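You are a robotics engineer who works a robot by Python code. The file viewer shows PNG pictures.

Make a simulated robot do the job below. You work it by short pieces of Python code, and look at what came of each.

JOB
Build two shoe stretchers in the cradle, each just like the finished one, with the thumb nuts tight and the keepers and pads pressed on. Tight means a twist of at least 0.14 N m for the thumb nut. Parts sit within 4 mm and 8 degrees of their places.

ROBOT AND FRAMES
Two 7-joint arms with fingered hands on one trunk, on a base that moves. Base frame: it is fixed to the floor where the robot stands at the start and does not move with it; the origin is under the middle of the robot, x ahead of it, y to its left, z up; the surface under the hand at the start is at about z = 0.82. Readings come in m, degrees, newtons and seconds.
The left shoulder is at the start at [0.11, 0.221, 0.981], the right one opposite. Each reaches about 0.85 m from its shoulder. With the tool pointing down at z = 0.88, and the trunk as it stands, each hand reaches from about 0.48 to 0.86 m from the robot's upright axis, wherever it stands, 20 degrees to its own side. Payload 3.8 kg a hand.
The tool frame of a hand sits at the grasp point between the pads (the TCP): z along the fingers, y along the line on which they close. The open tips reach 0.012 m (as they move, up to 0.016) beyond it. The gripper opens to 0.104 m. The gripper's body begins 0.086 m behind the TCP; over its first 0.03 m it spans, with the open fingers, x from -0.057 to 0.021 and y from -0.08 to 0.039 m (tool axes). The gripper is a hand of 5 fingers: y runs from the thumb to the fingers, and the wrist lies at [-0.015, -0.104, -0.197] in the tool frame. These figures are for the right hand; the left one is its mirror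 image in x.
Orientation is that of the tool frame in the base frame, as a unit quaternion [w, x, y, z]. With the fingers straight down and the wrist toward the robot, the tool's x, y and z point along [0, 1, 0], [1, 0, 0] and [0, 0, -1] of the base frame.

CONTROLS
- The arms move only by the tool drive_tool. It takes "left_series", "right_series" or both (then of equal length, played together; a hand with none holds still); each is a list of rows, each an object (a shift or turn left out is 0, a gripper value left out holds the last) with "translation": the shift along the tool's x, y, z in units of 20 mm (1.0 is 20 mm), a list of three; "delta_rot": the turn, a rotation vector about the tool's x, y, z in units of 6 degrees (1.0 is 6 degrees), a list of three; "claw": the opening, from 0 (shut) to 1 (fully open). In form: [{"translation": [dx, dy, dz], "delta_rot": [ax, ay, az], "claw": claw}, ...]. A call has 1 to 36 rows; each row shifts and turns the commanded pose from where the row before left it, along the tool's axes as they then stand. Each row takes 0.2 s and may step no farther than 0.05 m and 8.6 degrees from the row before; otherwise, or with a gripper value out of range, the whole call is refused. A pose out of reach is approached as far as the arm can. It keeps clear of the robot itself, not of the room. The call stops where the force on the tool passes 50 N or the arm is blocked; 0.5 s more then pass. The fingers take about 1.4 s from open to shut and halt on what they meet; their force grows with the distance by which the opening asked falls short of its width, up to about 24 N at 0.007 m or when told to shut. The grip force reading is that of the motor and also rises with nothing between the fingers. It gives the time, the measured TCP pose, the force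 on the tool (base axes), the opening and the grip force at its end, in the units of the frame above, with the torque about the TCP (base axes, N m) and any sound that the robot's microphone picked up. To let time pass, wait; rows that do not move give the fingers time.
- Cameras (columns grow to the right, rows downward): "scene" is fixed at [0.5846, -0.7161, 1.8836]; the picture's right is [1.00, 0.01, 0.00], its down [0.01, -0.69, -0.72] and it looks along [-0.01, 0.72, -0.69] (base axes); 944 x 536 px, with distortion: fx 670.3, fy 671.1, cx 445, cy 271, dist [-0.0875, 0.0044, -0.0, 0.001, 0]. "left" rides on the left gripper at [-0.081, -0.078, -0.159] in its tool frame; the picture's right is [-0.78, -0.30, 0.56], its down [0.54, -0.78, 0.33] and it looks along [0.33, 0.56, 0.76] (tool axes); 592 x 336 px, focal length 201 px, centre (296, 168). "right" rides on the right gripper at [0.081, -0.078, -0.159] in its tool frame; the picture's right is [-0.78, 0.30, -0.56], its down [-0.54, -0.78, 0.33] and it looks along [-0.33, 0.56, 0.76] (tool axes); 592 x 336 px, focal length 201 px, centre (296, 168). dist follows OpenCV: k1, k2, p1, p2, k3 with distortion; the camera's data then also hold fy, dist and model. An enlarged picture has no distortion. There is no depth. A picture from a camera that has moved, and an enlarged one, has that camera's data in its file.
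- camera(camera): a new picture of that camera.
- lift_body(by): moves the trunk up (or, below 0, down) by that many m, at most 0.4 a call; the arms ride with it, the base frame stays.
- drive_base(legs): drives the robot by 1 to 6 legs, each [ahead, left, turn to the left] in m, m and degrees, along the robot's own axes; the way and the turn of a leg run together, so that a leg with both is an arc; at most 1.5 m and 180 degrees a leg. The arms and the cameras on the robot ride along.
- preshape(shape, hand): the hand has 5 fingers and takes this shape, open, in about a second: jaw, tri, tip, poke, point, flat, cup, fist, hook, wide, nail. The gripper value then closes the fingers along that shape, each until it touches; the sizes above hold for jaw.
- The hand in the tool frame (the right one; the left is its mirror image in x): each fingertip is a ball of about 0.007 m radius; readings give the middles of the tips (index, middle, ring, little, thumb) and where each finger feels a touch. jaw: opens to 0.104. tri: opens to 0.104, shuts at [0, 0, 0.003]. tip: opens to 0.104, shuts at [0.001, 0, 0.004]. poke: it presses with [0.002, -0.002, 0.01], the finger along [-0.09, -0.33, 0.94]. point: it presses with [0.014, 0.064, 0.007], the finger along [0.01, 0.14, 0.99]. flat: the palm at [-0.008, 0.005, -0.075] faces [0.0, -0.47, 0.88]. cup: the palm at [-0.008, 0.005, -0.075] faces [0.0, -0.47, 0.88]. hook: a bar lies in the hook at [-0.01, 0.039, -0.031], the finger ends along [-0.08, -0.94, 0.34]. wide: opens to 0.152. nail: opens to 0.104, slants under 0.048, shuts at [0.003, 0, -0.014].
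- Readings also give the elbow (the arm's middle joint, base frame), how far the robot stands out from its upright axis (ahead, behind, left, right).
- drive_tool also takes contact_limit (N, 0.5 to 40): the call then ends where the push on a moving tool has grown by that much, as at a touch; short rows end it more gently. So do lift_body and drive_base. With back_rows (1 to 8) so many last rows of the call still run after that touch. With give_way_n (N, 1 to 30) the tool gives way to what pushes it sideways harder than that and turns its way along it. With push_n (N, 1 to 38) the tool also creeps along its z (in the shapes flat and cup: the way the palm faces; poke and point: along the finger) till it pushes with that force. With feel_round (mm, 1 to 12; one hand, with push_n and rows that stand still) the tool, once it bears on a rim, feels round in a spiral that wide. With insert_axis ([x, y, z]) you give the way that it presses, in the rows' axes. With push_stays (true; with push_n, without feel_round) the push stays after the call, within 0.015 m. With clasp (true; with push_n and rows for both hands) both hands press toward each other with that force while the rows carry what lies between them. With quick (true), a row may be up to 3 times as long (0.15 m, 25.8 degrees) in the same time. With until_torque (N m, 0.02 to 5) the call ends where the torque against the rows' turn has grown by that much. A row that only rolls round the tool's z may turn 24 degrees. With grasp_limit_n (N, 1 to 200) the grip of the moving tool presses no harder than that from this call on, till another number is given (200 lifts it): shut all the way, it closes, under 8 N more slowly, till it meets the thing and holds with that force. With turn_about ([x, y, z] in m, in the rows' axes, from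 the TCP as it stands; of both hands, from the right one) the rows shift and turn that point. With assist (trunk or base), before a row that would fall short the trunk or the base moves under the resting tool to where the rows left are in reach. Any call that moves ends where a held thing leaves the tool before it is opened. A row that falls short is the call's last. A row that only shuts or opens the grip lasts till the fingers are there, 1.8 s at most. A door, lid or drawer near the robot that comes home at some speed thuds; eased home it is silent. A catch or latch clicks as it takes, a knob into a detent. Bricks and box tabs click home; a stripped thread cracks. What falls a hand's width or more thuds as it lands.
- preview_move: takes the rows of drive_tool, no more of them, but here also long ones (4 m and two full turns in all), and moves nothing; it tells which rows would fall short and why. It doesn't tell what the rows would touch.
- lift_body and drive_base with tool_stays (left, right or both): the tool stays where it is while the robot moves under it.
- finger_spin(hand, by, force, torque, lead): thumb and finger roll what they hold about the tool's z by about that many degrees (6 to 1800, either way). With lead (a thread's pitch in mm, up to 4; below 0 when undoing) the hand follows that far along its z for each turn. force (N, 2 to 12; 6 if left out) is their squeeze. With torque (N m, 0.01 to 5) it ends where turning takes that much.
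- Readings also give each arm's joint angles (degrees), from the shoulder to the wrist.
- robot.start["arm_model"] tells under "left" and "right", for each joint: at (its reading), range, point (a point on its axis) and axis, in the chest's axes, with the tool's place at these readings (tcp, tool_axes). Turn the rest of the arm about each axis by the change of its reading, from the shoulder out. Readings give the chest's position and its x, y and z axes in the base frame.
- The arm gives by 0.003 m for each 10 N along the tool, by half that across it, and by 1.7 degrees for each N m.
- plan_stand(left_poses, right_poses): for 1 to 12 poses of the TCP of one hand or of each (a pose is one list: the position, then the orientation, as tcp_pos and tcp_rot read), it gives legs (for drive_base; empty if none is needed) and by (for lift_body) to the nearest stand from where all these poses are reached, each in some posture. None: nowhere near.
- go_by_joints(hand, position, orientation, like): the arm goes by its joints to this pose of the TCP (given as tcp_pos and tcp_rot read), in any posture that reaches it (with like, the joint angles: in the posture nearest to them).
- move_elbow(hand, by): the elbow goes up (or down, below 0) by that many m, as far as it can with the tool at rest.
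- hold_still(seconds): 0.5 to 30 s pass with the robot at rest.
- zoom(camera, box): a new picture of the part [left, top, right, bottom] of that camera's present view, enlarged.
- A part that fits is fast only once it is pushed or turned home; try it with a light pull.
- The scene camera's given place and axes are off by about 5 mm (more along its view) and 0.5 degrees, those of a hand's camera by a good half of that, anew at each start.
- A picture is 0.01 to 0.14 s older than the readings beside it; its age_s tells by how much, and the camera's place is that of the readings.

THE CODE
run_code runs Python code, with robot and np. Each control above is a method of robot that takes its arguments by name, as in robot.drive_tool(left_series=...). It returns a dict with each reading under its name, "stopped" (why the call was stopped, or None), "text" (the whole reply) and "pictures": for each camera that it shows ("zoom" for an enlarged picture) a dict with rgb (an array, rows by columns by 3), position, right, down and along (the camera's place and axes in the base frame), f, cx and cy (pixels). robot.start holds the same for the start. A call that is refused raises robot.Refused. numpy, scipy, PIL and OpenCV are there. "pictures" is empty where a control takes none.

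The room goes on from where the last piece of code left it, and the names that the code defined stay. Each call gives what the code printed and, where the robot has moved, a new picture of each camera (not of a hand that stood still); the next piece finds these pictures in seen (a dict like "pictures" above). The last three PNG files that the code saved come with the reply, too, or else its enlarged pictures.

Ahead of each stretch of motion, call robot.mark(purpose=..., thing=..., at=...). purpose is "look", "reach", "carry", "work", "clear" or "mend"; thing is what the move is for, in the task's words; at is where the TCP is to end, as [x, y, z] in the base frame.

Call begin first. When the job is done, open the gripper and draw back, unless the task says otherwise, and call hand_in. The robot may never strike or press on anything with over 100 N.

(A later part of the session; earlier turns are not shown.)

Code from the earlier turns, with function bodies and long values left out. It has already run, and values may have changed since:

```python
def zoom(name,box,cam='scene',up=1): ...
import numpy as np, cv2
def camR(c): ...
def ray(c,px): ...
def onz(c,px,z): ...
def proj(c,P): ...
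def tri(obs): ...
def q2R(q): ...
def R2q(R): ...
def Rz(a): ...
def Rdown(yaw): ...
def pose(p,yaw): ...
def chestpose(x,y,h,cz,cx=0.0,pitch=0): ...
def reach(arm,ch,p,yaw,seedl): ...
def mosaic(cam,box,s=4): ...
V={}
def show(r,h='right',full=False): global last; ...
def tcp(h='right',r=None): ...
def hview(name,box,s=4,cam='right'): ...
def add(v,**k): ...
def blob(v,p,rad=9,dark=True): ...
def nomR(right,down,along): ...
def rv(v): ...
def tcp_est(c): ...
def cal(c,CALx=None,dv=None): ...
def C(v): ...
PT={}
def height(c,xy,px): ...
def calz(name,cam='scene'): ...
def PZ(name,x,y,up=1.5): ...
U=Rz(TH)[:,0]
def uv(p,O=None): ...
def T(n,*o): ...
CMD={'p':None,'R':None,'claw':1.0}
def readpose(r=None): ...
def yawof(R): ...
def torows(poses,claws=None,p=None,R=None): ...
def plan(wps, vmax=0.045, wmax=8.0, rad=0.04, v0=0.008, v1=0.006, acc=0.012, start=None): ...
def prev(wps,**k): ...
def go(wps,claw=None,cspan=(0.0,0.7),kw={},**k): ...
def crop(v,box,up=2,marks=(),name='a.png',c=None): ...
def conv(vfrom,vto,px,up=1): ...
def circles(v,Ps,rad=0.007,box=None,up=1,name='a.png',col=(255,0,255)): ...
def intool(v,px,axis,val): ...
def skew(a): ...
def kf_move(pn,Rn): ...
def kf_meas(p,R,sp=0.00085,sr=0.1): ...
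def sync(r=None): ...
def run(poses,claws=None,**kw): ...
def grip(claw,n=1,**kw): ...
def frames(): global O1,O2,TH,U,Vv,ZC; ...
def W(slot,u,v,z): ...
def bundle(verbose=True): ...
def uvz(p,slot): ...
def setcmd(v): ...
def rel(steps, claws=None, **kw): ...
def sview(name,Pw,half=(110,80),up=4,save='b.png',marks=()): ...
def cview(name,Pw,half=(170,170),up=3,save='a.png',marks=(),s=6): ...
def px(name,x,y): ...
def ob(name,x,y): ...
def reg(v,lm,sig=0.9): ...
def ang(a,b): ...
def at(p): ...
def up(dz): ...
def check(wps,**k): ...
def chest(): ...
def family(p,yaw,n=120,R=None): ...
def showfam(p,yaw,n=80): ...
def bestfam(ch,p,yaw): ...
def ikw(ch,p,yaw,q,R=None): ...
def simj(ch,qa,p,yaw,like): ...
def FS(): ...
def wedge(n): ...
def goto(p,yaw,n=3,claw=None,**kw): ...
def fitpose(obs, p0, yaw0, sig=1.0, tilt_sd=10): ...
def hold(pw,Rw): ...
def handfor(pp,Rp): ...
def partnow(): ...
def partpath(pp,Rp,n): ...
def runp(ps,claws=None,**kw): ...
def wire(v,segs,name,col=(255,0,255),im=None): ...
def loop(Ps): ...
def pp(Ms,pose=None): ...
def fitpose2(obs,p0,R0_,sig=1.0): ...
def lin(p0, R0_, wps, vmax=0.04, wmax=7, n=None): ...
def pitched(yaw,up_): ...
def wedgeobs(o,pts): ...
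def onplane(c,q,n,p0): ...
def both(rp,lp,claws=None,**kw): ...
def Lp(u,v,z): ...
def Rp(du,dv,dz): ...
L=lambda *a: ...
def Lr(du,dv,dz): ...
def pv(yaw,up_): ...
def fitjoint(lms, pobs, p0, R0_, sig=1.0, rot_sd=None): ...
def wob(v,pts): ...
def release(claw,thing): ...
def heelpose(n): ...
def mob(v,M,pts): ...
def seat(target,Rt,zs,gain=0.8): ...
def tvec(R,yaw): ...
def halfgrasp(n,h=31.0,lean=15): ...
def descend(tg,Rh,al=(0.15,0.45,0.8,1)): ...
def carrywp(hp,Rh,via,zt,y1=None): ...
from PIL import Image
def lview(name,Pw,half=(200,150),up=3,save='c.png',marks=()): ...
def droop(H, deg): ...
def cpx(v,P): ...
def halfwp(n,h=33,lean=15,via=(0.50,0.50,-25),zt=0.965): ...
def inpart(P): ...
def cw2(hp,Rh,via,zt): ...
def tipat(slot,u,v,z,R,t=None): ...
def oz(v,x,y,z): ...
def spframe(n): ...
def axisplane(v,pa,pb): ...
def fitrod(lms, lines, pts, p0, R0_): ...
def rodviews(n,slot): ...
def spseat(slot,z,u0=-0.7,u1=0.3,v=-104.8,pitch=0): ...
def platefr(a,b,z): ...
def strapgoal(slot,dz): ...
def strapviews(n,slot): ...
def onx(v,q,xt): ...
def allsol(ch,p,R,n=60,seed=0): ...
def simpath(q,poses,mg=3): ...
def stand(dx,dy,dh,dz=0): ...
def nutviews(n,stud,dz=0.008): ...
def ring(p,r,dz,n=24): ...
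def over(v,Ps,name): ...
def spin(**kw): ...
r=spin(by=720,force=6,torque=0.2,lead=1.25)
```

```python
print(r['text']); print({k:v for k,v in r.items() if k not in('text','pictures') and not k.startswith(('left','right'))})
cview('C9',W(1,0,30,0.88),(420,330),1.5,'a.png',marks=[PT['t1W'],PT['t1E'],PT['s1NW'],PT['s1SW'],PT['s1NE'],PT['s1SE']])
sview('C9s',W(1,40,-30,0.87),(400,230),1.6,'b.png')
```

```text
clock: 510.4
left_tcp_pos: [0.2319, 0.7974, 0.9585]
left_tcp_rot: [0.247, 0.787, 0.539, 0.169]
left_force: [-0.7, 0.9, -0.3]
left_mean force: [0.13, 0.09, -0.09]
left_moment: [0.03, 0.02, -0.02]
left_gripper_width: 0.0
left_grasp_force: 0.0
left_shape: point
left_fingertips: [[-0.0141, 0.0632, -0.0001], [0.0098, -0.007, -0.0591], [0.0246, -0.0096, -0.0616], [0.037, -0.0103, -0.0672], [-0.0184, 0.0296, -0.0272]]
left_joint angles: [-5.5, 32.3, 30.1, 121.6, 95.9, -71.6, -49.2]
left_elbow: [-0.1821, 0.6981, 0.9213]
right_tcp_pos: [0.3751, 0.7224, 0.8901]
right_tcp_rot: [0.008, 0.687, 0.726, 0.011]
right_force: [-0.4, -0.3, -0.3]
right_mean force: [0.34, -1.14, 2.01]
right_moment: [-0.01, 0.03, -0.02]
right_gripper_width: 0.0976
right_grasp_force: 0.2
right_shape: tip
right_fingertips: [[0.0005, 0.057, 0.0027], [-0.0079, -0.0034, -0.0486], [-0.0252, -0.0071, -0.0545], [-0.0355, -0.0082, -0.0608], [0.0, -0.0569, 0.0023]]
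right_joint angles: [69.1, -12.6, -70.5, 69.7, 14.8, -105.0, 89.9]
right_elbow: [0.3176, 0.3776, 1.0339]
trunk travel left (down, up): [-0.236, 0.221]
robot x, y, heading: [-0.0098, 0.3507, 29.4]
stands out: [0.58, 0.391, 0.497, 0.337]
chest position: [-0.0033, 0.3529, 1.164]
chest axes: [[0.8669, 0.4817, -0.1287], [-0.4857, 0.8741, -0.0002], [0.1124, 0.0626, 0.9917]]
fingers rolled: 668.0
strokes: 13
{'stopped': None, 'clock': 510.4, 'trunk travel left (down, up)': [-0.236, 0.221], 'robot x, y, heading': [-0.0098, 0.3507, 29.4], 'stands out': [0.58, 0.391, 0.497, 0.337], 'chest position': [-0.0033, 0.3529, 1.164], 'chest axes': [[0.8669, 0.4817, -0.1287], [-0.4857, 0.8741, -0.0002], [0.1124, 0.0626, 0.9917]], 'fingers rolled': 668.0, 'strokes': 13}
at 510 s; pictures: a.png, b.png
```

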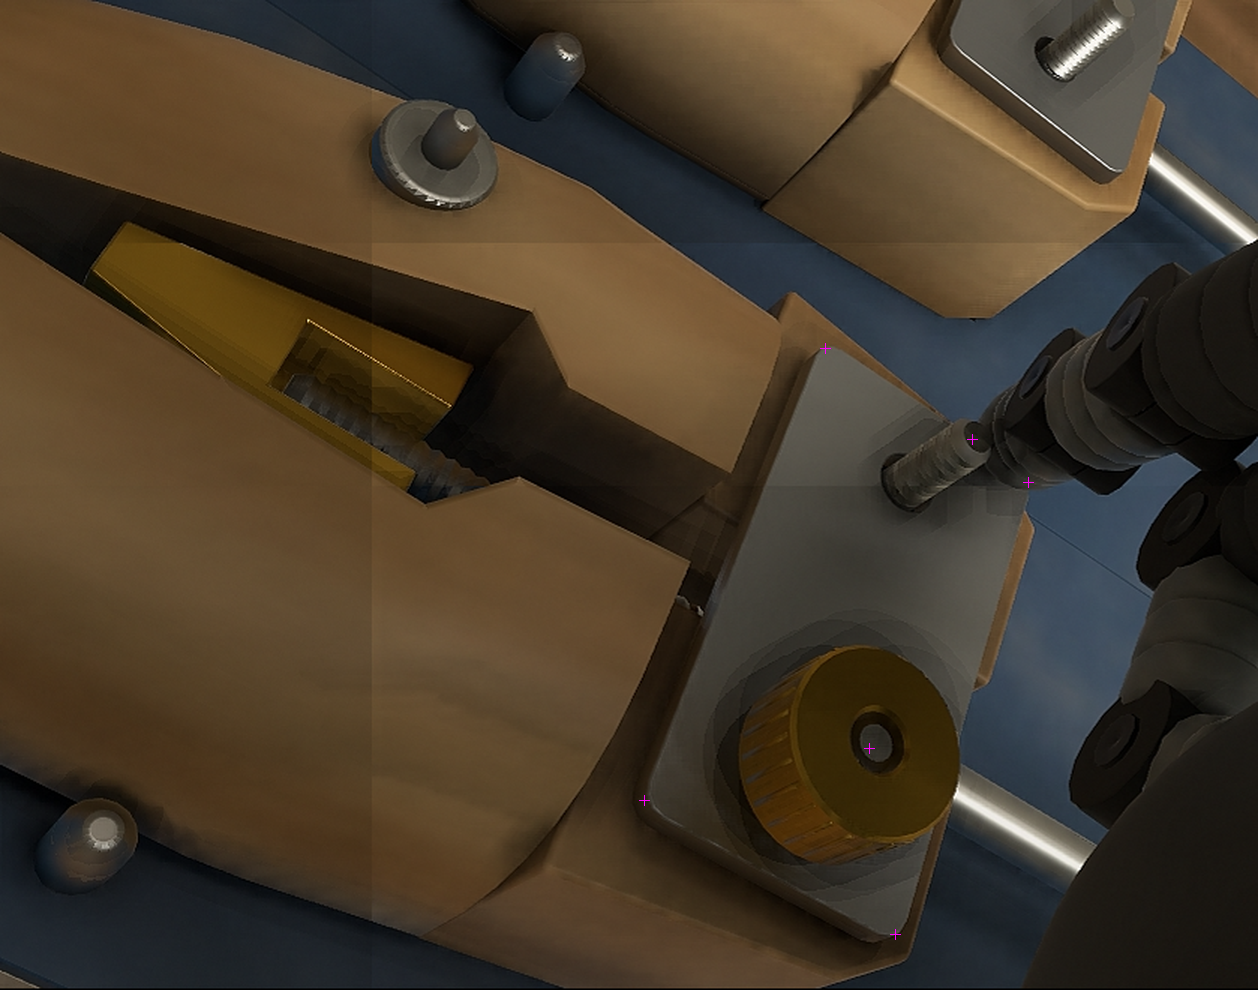

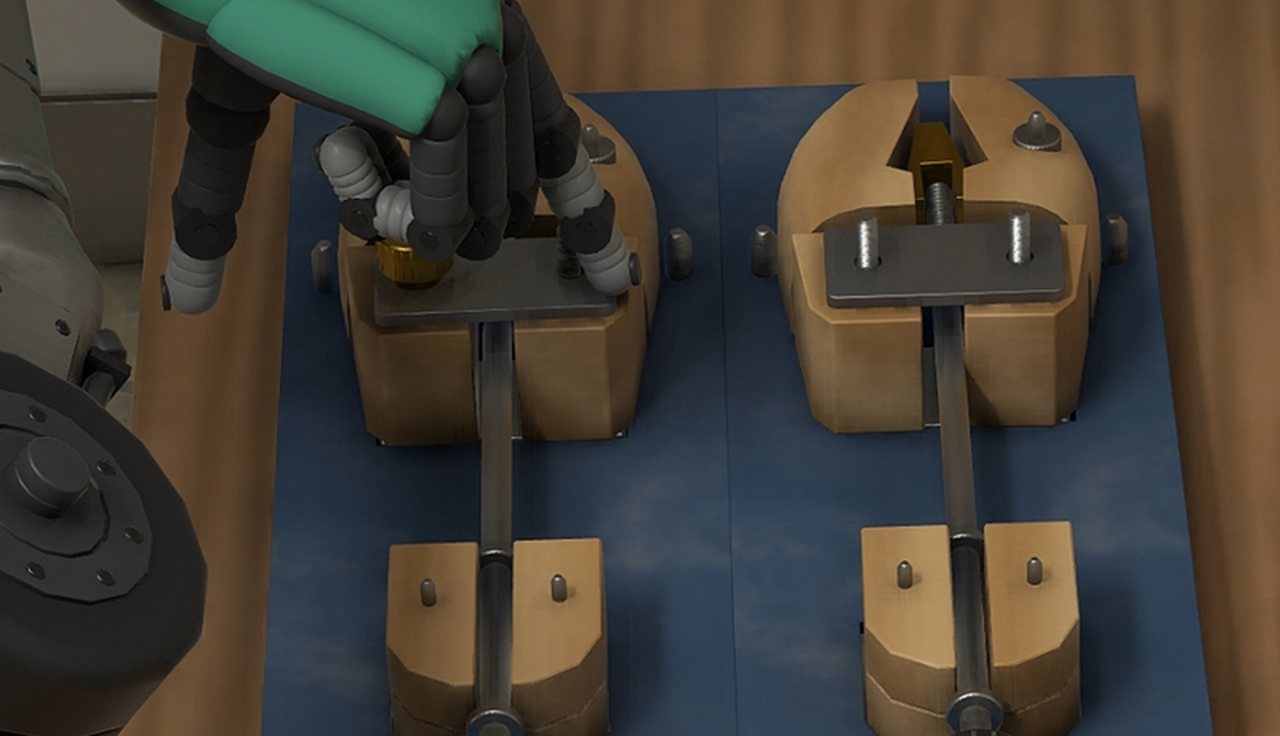

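```python
CMD['claw']=1.0; CMD['yaw']=yawof(CMD['R'])
YT=72; Rn=Rdown(YT); nW=PT['t1W']+U*0.0003; tg=nW-Rn@np.array([0.0003,-0.0005,0]); tg[2]=0.8968
wp=[(CMD['p']+[0,0,0.026],CMD['yaw']),(np.r_[tg[:2],0.918],YT),(tg+[0,0,0.0005],YT)]
ps=plan(wp,rad=0.012); print(len(ps),[(round(yawof(R_)),round(p_[2],3)) for p_,R_ in ps]); print(check(wp,rad=0.012))
```

```text
13 [(3, np.float64(0.898)), (5, np.float64(0.916)), (10, np.float64(0.916)), (18, np.float64(0.917)), (26, np.float64(0.917)), (34, np.float64(0.917)), (42, np.float64(0.917)), (50, np.float64(0.917)), (58, np.float64(0.918)), (65, np.float64(0.918)), (70, np.float64(0.918)), (72, np.float64(0.903)), (72, np.float64(0.897))]
True
at 510 s; pictures: scene
```

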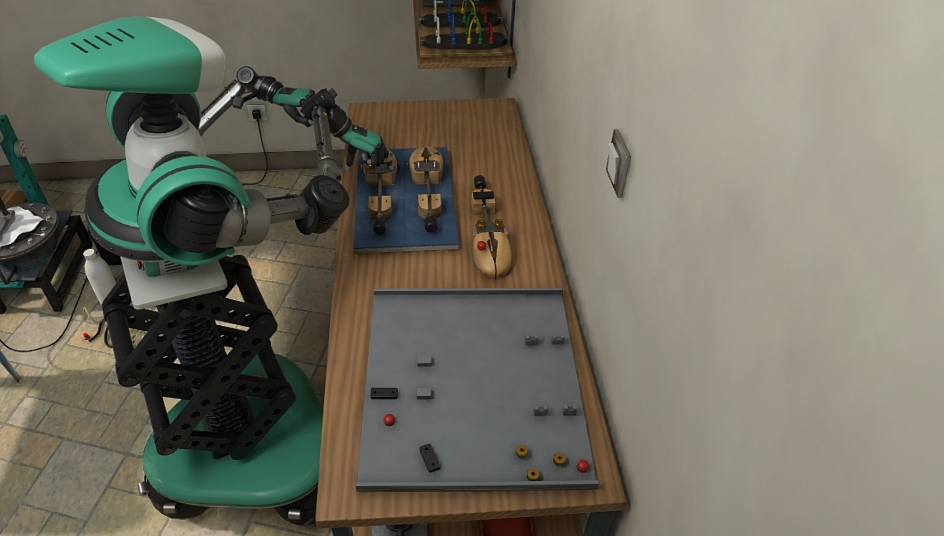

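```python
YT=62; Rn=Rdown(YT); tg=nW-Rn@np.array([0.0003,-0.0005,0]); tg[2]=0.8968
wp=[(CMD['p']+[0,0,0.026],CMD['yaw']),(np.r_[tg[:2],0.918],YT),(np.r_[tg[:2],0.906],YT)]
robot.mark(purpose='mend',thing='first thumb nut',at=at(tg))
r=go(wp,claw=0.31,cspan=(0.2,0.8),rad=0.012); print(r['right_fingertips'])
cview('D1',PT['t1W'],(200,160),3,'a.png',marks=[PT['t1W']]); lview('D1l',PT['t1W']+[0,0,0.008],(130,100),4.5,'c.png',marks=[PT['t1W']])
```

```text
t 513.2 stop None | p [0.3786, 0.7349, 0.9061] yaw 62.1 tilt 0.2 F [-0.1, 0.0, 0.2] M [0.01, 0.02, -0.03] w 0.0322 g 0.0 q [81.0, 7.0, -79.9, 83.7, 47.4, -68.5, 44.9] elb [0.3894, 0.3128, 1.0786]
    right joints allow a turn about the tool's z of: [80.0, -90.0]
    read-cmd mm [1.2 1.9 0.1] deg [-0.14 -0.08  0.09]
[[0.0, 0.0213, 0.0043], [-0.009, -0.0039, -0.0473], [-0.0248, -0.0079, -0.0555], [-0.0357, -0.0092, -0.0623], [0.0001, -0.0245, 0.0037]]
at 513 s; pictures: scene, right, a.png, c.png
```

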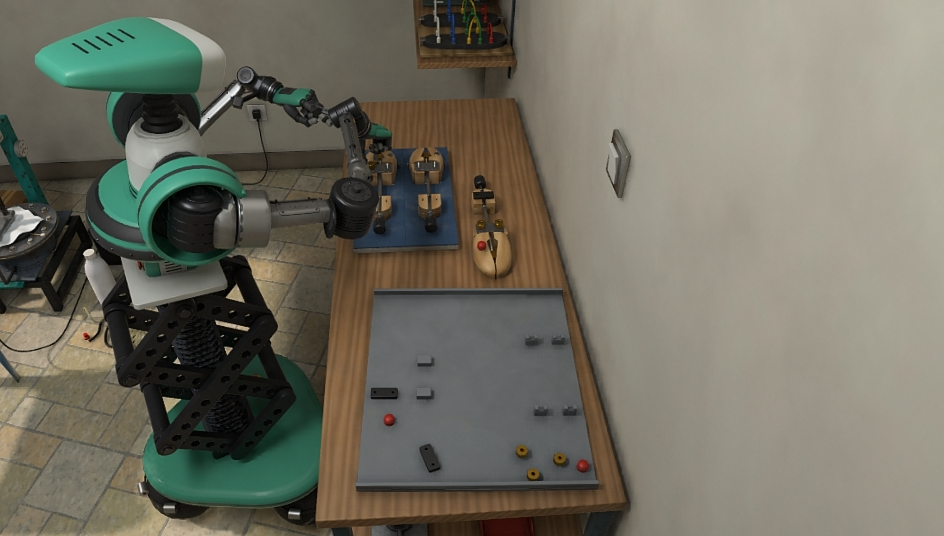

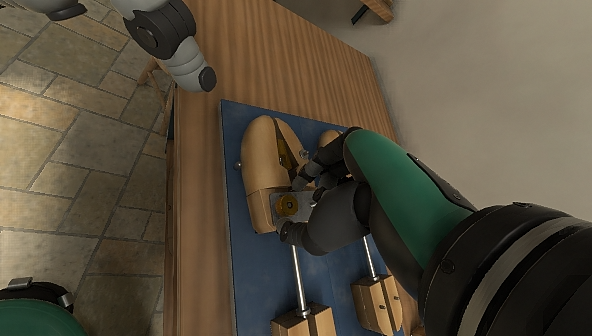

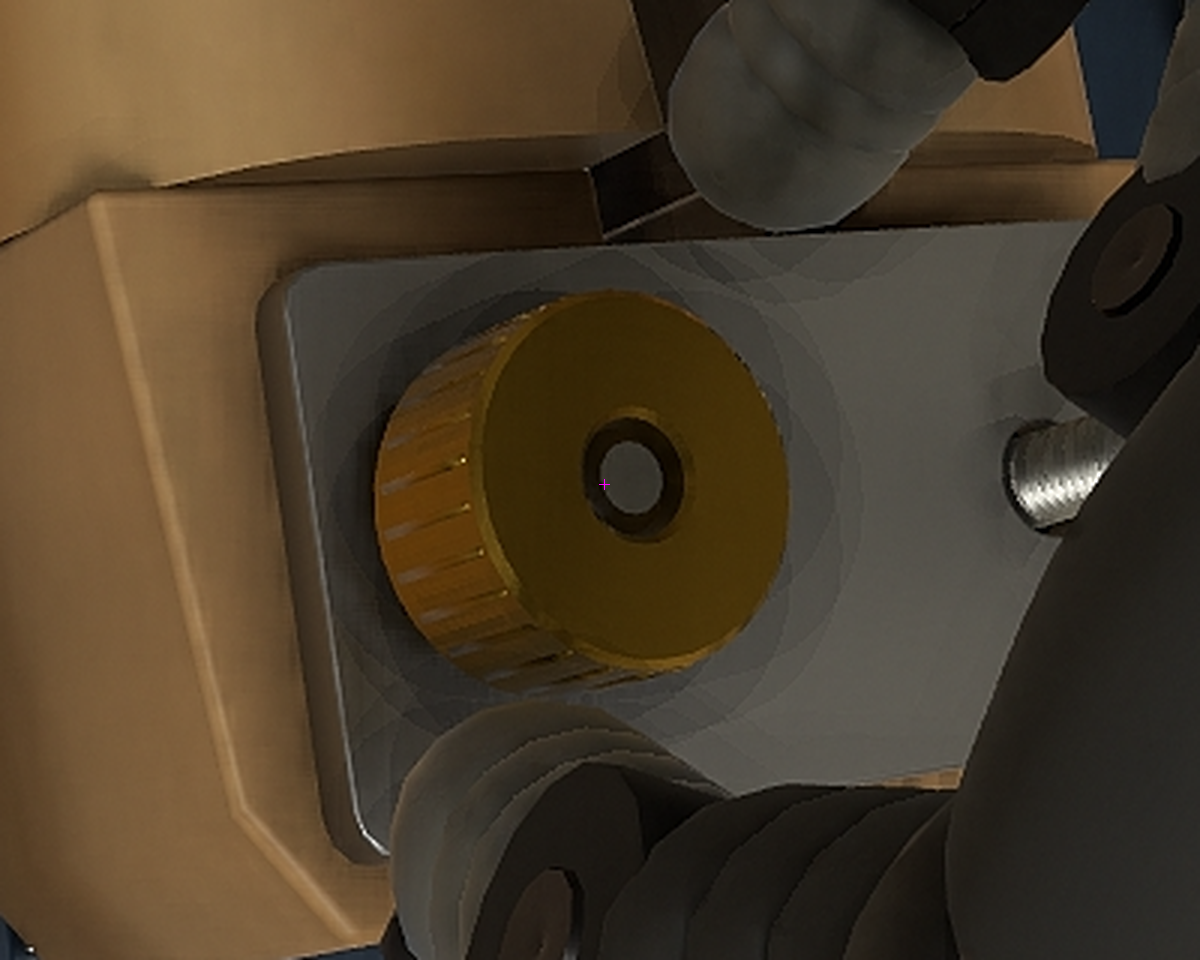

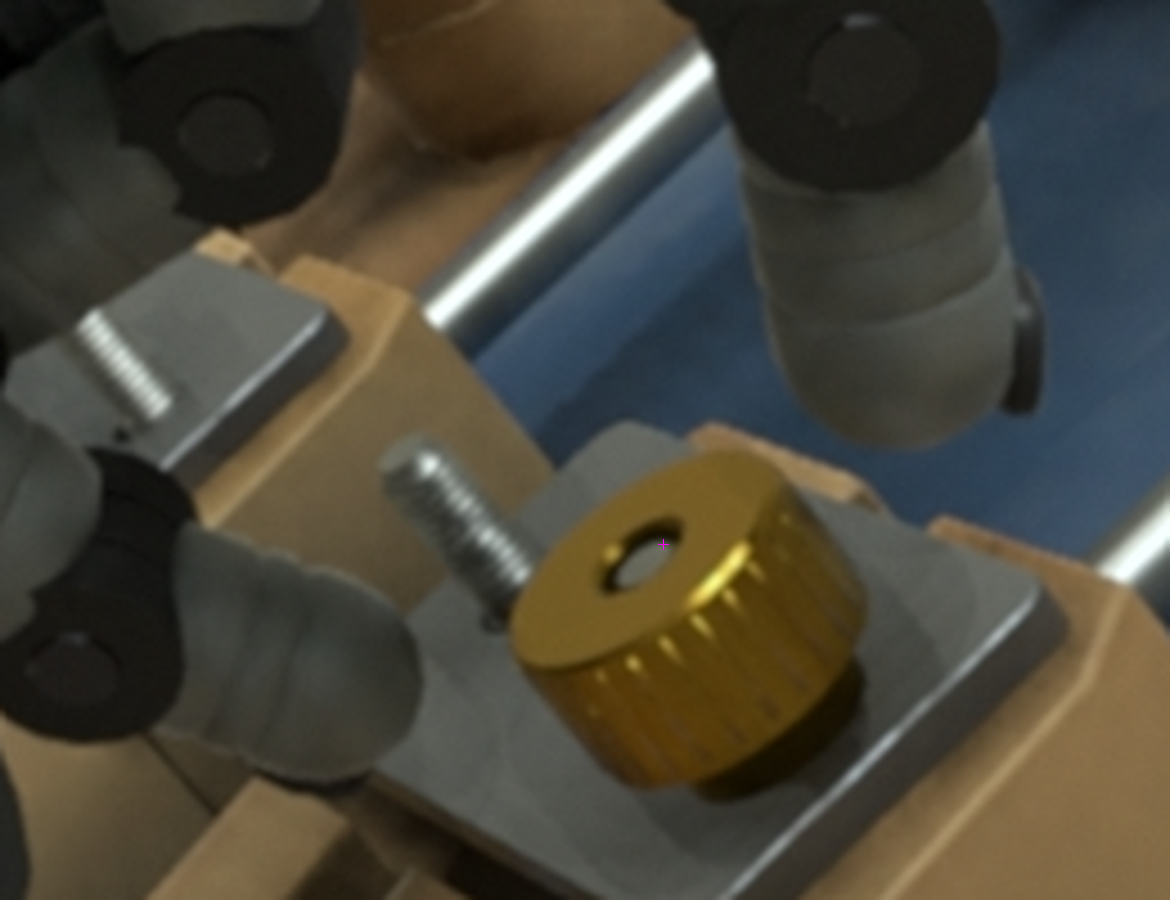

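```python
setcmd('D1'); n_=oz('D1',632,478,0.897); pT,RT=C('D1')['T']; print(uvz(n_,1),(RT.T@(n_-pT)*1000).round(1))
tg=n_-Rn@np.array([0.0002,-0.0008,0]); tg[2]=0.8967
r=runp(descend(tg,Rn,al=(0.35,0.7,1)),contact_limit=3)
if not r['stopped']:
    r=grip(0,2,grasp_limit_n=20)
cview('D2',PT['t1W'],(200,160),3,'a.png',marks=[PT['t1W']]); lview('D2l',PT['t1W']+[0,0,0.008],(130,100),4.5,'c.png',marks=[PT['t1W']])
```

```text
[-19.9   0.6  57.1] [-0.5 -0.9  8.7]
t 514.3 stop None | p [0.377, 0.7338, 0.8974] yaw 62.0 tilt 0.1 F [0.3, 0.5, 1.4] M [0.05, 0.01, 0.0] w 0.0337 g 0.0 q [80.2, 7.3, -80.3, 83.8, 46.6, -67.8, 45.2] elb [0.3935, 0.3065, 1.0741]
    right_touch: [[0.0026, 0.0245, 0.0117], -, -, -, -]
    right joints allow a turn about the tool's z of: [80.0, -80.0]
    read-cmd mm [-2.   0.2  0.7] deg [ 0.11 -0.03 -0.02]
t 515.8 stop None | p [0.3783, 0.7333, 0.8971] yaw 61.9 tilt 0.1 F [-0.3, 0.4, 0.3] M [-0.01, -0.01, 0.01] w 0.0164 g 19.5 q [80.1, 7.2, -80.4, 83.6, 46.6, -67.7, 45.1] elb [0.3889, 0.3081, 1.0732]
    left_mean force: [0.01, -0.02, 0.12]
    right_mean force: [-0.04, 0.35, 0.49]
    right_touch: [[0.0, 0.0093, 0.0031], -, -, -, [0.0, -0.0102, 0.0029]]
    right joints allow a turn about the tool's z of: [80.0, -80.0]
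    tips [-0.0007, 0.0141, 0.0024] [-0.0003, -0.0147, 0.0031]
at 516 s; pictures: scene, right, a.png, c.png
```

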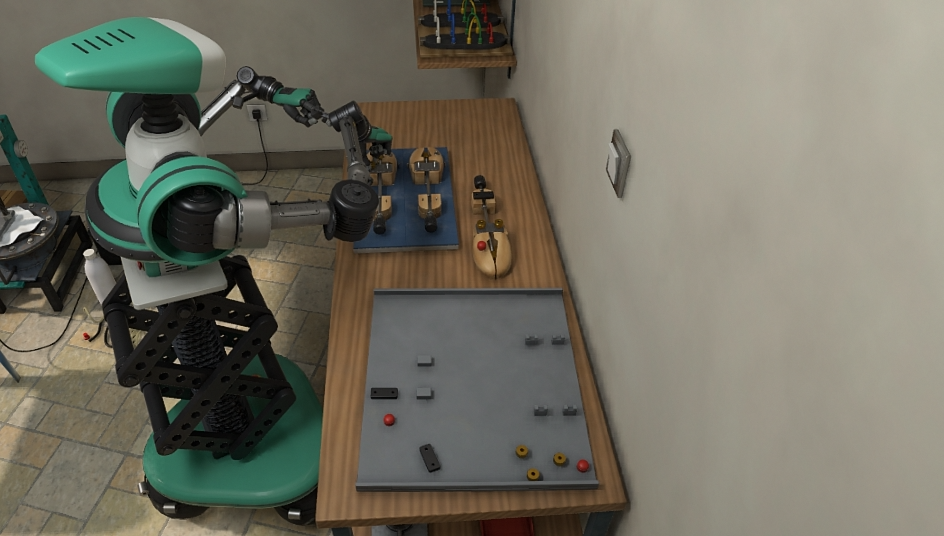

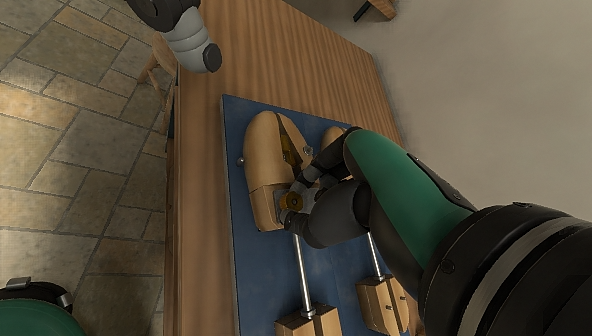

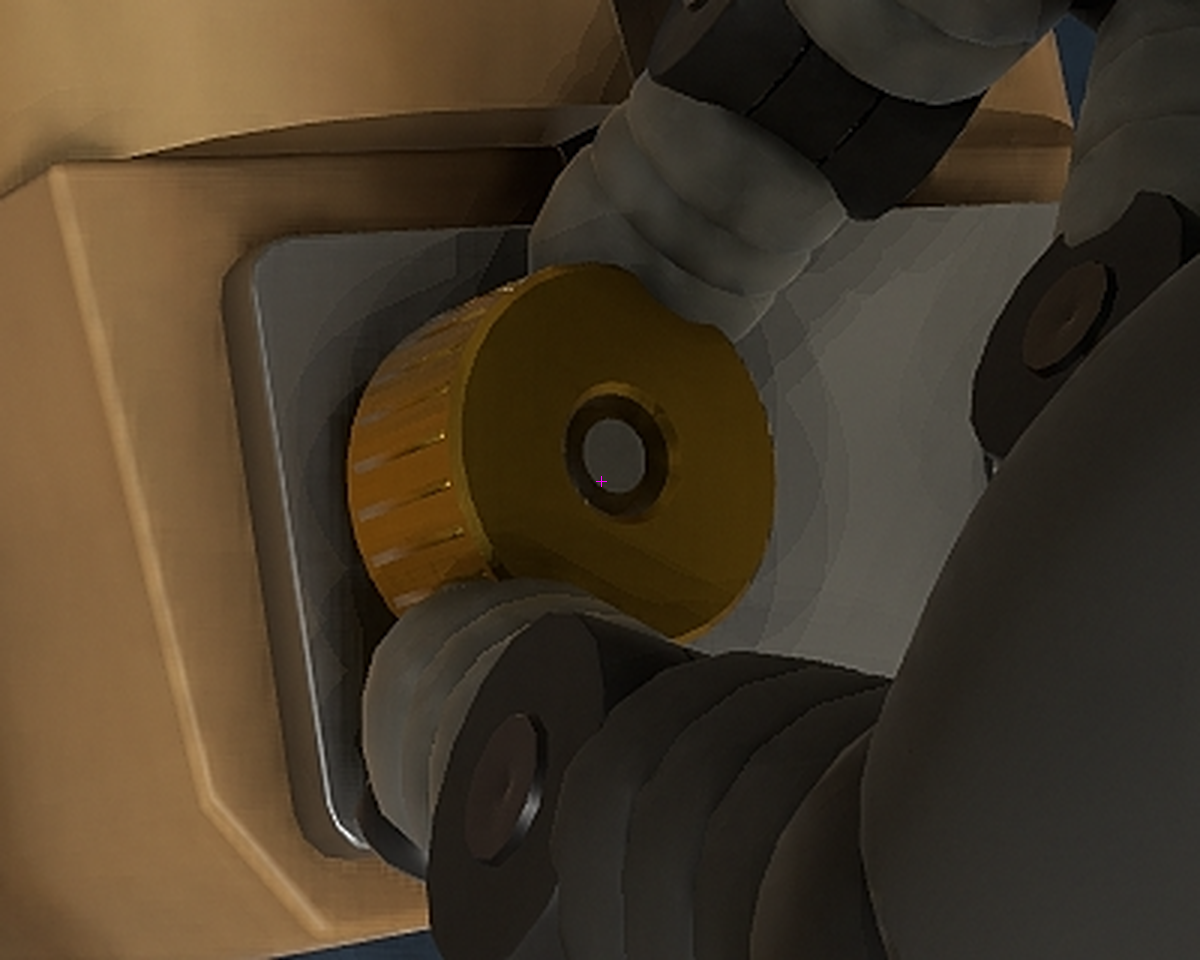

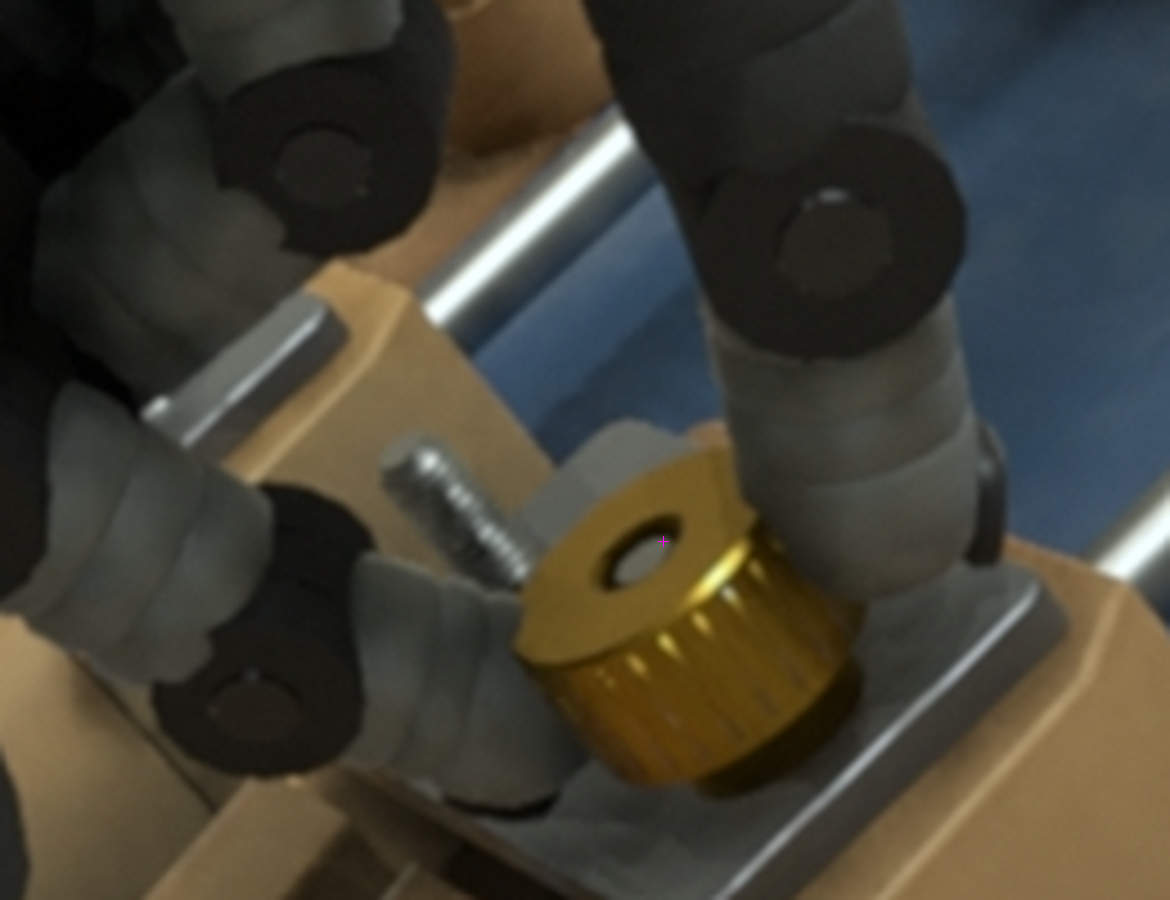

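```python
def twist(deg,step=2.0,tq=0.18,**kw):
    n=int(round(deg/step)); r=robot.drive_tool(right_series=[{'delta_rot':[0,0,step/6]} for _ in range(n)],until_torque=tq,**kw); show(r); sync(r); CMD['yaw']=yawof(CMD['R'])
    print('   tips',r['right_fingertips'][0],r['right_fingertips'][4]); return r
robot.mark(purpose='work',thing='first thumb nut',at=at(CMD['p']))
r=twist(30)
cview('D3',PT['t1W'],(200,160),3,'a.png',marks=[PT['t1W']]); lview('D3l',PT['t1W']+[0,0,0.008],(130,100),4.5,'c.png',marks=[PT['t1W']])
c=robot.camera(camera='right'); print(c.keys())
```

```text
t 520.7 stop None | p [0.3787, 0.7316, 0.897] yaw 32.4 tilt 0.3 F [0.3, -4.4, -0.5] M [-0.01, 0.0, 0.13] w 0.0143 g 19.8 q [79.7, -0.8, -81.2, 79.5, 35.2, -85.2, 74.4] elb [0.3655, 0.3458, 1.0745]
    right_touch: [[0.0004, 0.0109, 0.0036], -, -, -, [0.0026, -0.0118, 0.003]]
    right joints allow a turn about the tool's z of: [50.0, -110.0]
   tips [0.0009, 0.0137, 0.0034] [0.0005, -0.0154, 0.0028]
dict_keys(['stopped', 'text', 'taken', 'pictures'])
at 521 s; pictures: scene, right, a.png, c.png
```

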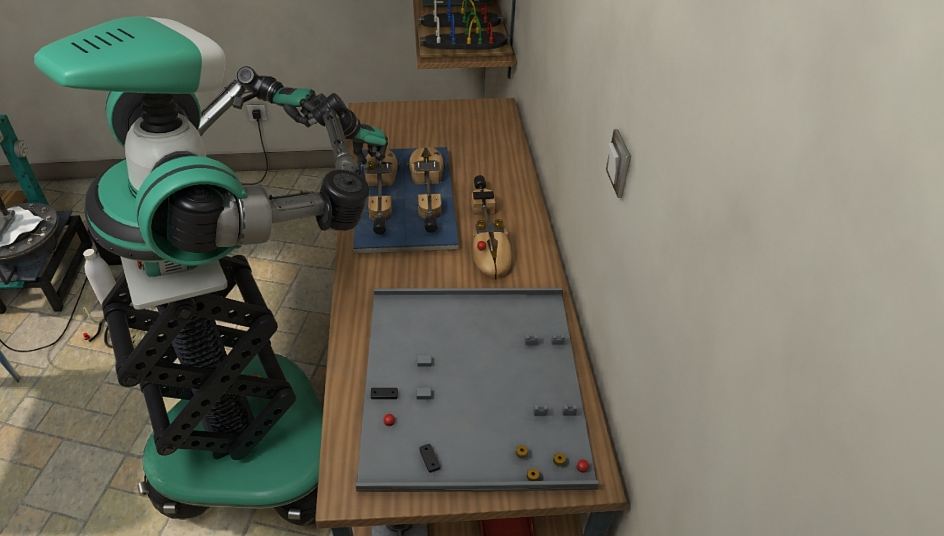

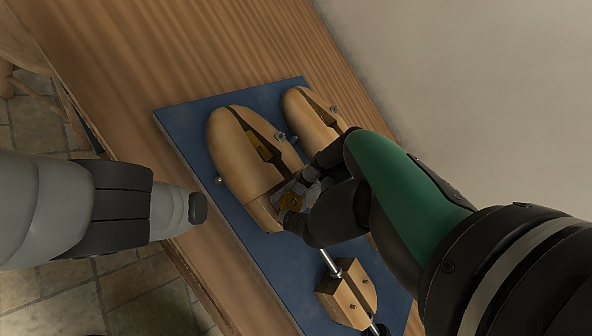

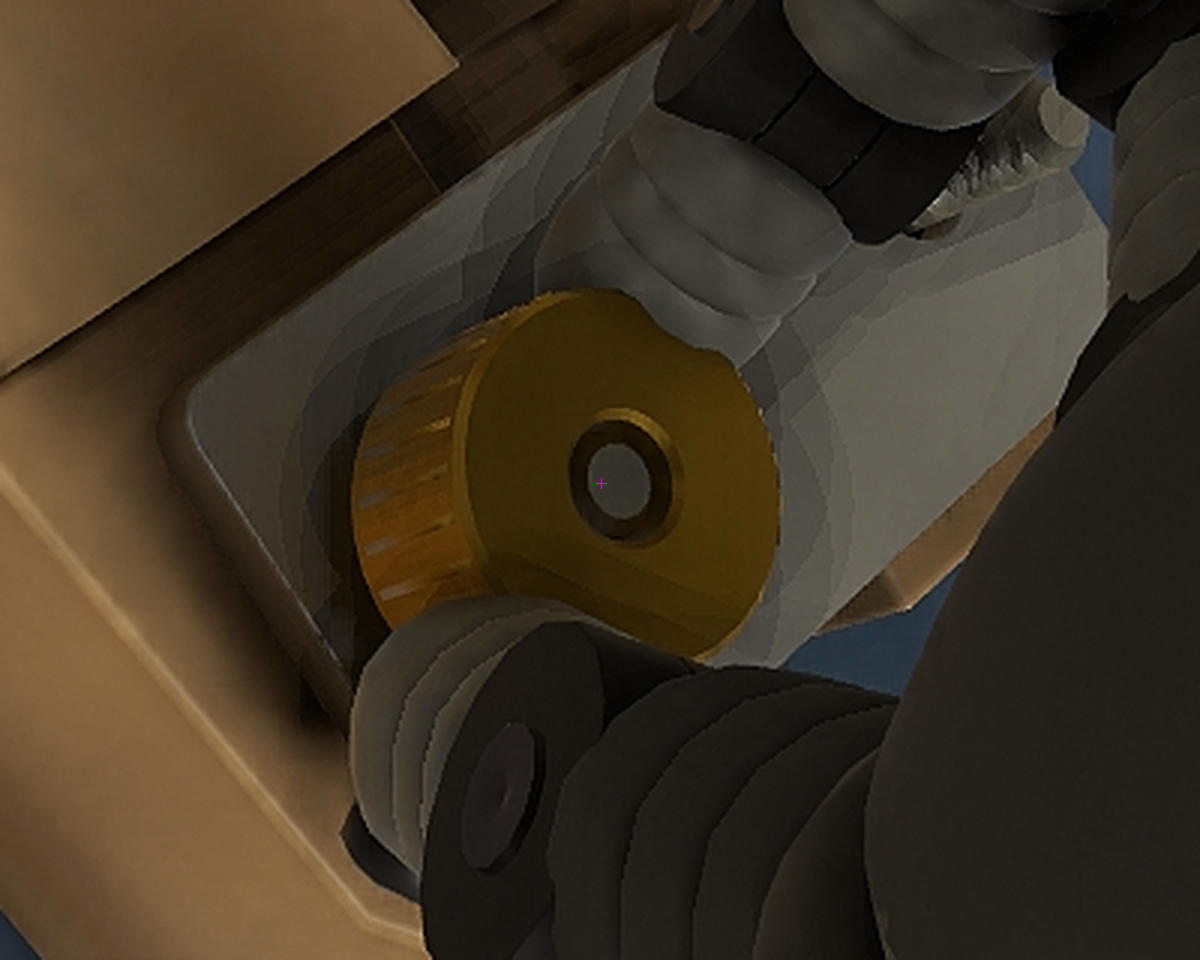

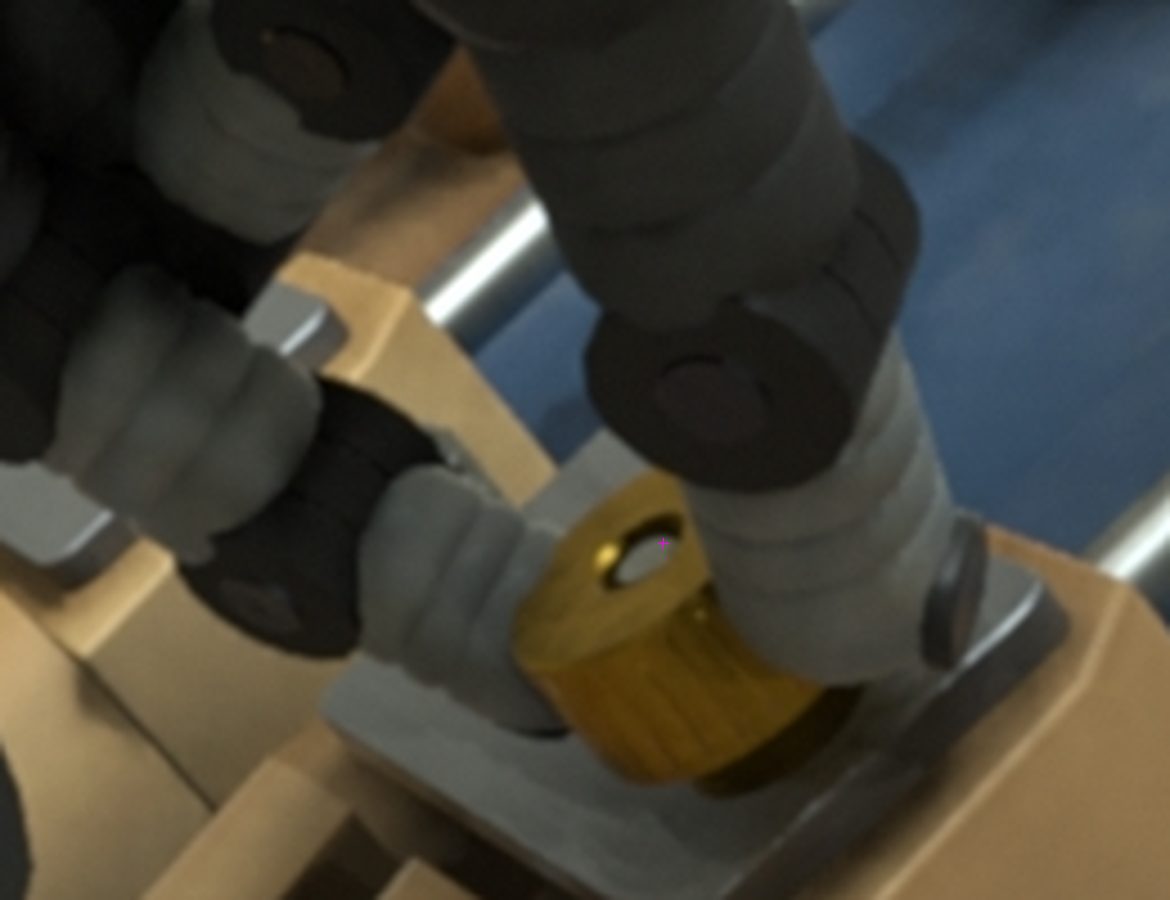

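```python
def torque(n=3):
    M=[];F=[]
    for i in range(n):
        r=robot.hold_still(seconds=0.5); M.append(r['right_moment']); F.append(r['right_mean force'])
    print('Mz',[m[2] for m in M],'mean',np.mean(M,0).round(3),'F',np.mean(F,0).round(1),'g',r['right_grasp_force']); return np.mean(M,0)[2]
torque(3)
def knurl(v,c0,z=0.892,r_=0.0104,a0=150,a1=260):
    c=C(v); A=np.arange(a0,a1,0.25); im=V[v]['rgb'].astype(np.float32).mean(2); rows=[]
    for zz in np.linspace(z-0.004,z+0.004,40):
        q=proj(c,np.c_[c0[0]+r_*np.cos(np.radians(A)),c0[1]+r_*np.sin(np.radians(A)),np.full(len(A),zz)]).astype(np.float32)
        rows.append(cv2.remap(im,q[:,0][None],q[:,1][None],cv2.INTER_LINEAR)[0])
    return np.array(rows)[::-1]
ims=[]
for v,q in [('D1',(632,478)),('D2',(614,456)),('D3',(619,481))]:
    c0=oz(v,*q,0.897); k=knurl(v,c0,a0=100,a1=260); ims.append(np.clip((k-k.mean())*4+128,0,255)); ims.append(np.zeros((3,k.shape[1])))
Image.fromarray(np.vstack(ims).astype(np.uint8)).resize((1280,520),Image.BICUBIC).save('a.png')
```

```text
Mz [0.15, 0.14, 0.16] mean [ 0.    -0.023  0.15 ] F [ 0.8 -3.5 -0. ] g 19.9
at 522 s; pictures: scene, a.png
```

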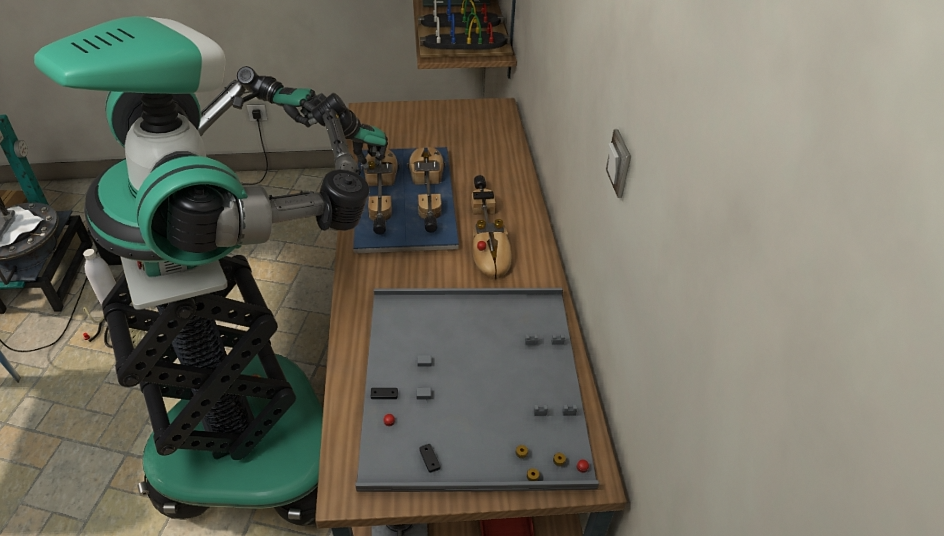

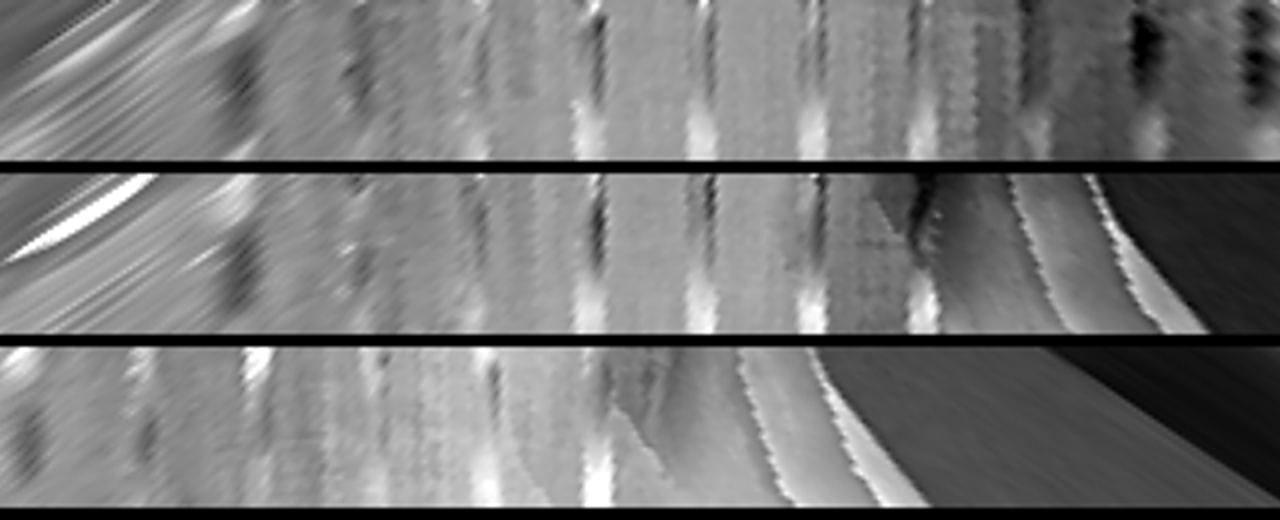

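```python
r=twist(7,step=1.0,tq=0.07,grasp_limit_n=200)
torque(2)
cview('D4',PT['t1W'],(200,160),3,'b.png',marks=[PT['t1W']])
def holecentre(v,q0):
    # centre of the stud's flat tip, the grey disc in the dark hole
    im=V[v]['rgb'].astype(np.float32); x0,y0=px(v,*q0); R_=24; sub=im[int(y0)-R_:int(y0)+R_,int(x0)-R_:int(x0)+R_]
    m=((sub[...,2]>0.62*sub[...,0])&(sub.mean(2)>28)).astype(np.uint8); n,l,st,ce=cv2.connectedComponentsWithStats(m); i=1+np.argmax(st[1:,4])
    return onz(C(v),(int(x0)-R_+ce[i][0],int(y0)-R_+ce[i][1]),0.897)
def knurls(vs,a0=100,a1=260):
    ims=[]
    for v in vs:
        c0=holecentre(v,(610,478)); k=knurl(v,c0,a0=a0,a1=a1); ims.append(np.clip((k-k.mean())*4+128,0,255)); ims.append(np.zeros((3,k.shape[1]))); print(v,c0.round(4))
    Image.fromarray(np.vstack(ims).astype(np.uint8)).resize((1280,170*len(vs)),Image.BICUBIC).save('a.png')
knurls(['D2','D3','D4'])
```

```text
t 524.8 stop None | p [0.3785, 0.7318, 0.8966] yaw 25.4 tilt 0.1 F [0.1, -4.1, 0.6] M [0.0, -0.02, 0.12] w 0.0144 g 24.2 q [85.7, -2.6, -87.7, 77.2, 41.0, -86.1, 84.5] elb [0.3672, 0.3533, 1.0973]
    right_touch: [[-0.0004, 0.0106, 0.0036], -, -, -, [0.0016, -0.0109, 0.0027]]
    right joints allow a turn about the tool's z of: [40.0, -120.0]
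   tips [0.0009, 0.0137, 0.0034] [0.0005, -0.0154, 0.0028]
Mz [0.21, 0.21] mean [-0.01 -0.01  0.21] F [-0.7 -3.6 -0.2] g 24.3
D2 [0.3776 0.7341 0.897 ]
D3 [0.3777 0.7323 0.897 ]
D4 [0.3779 0.7329 0.897 ]
at 526 s; pictures: scene, right, b.png, a.png
```

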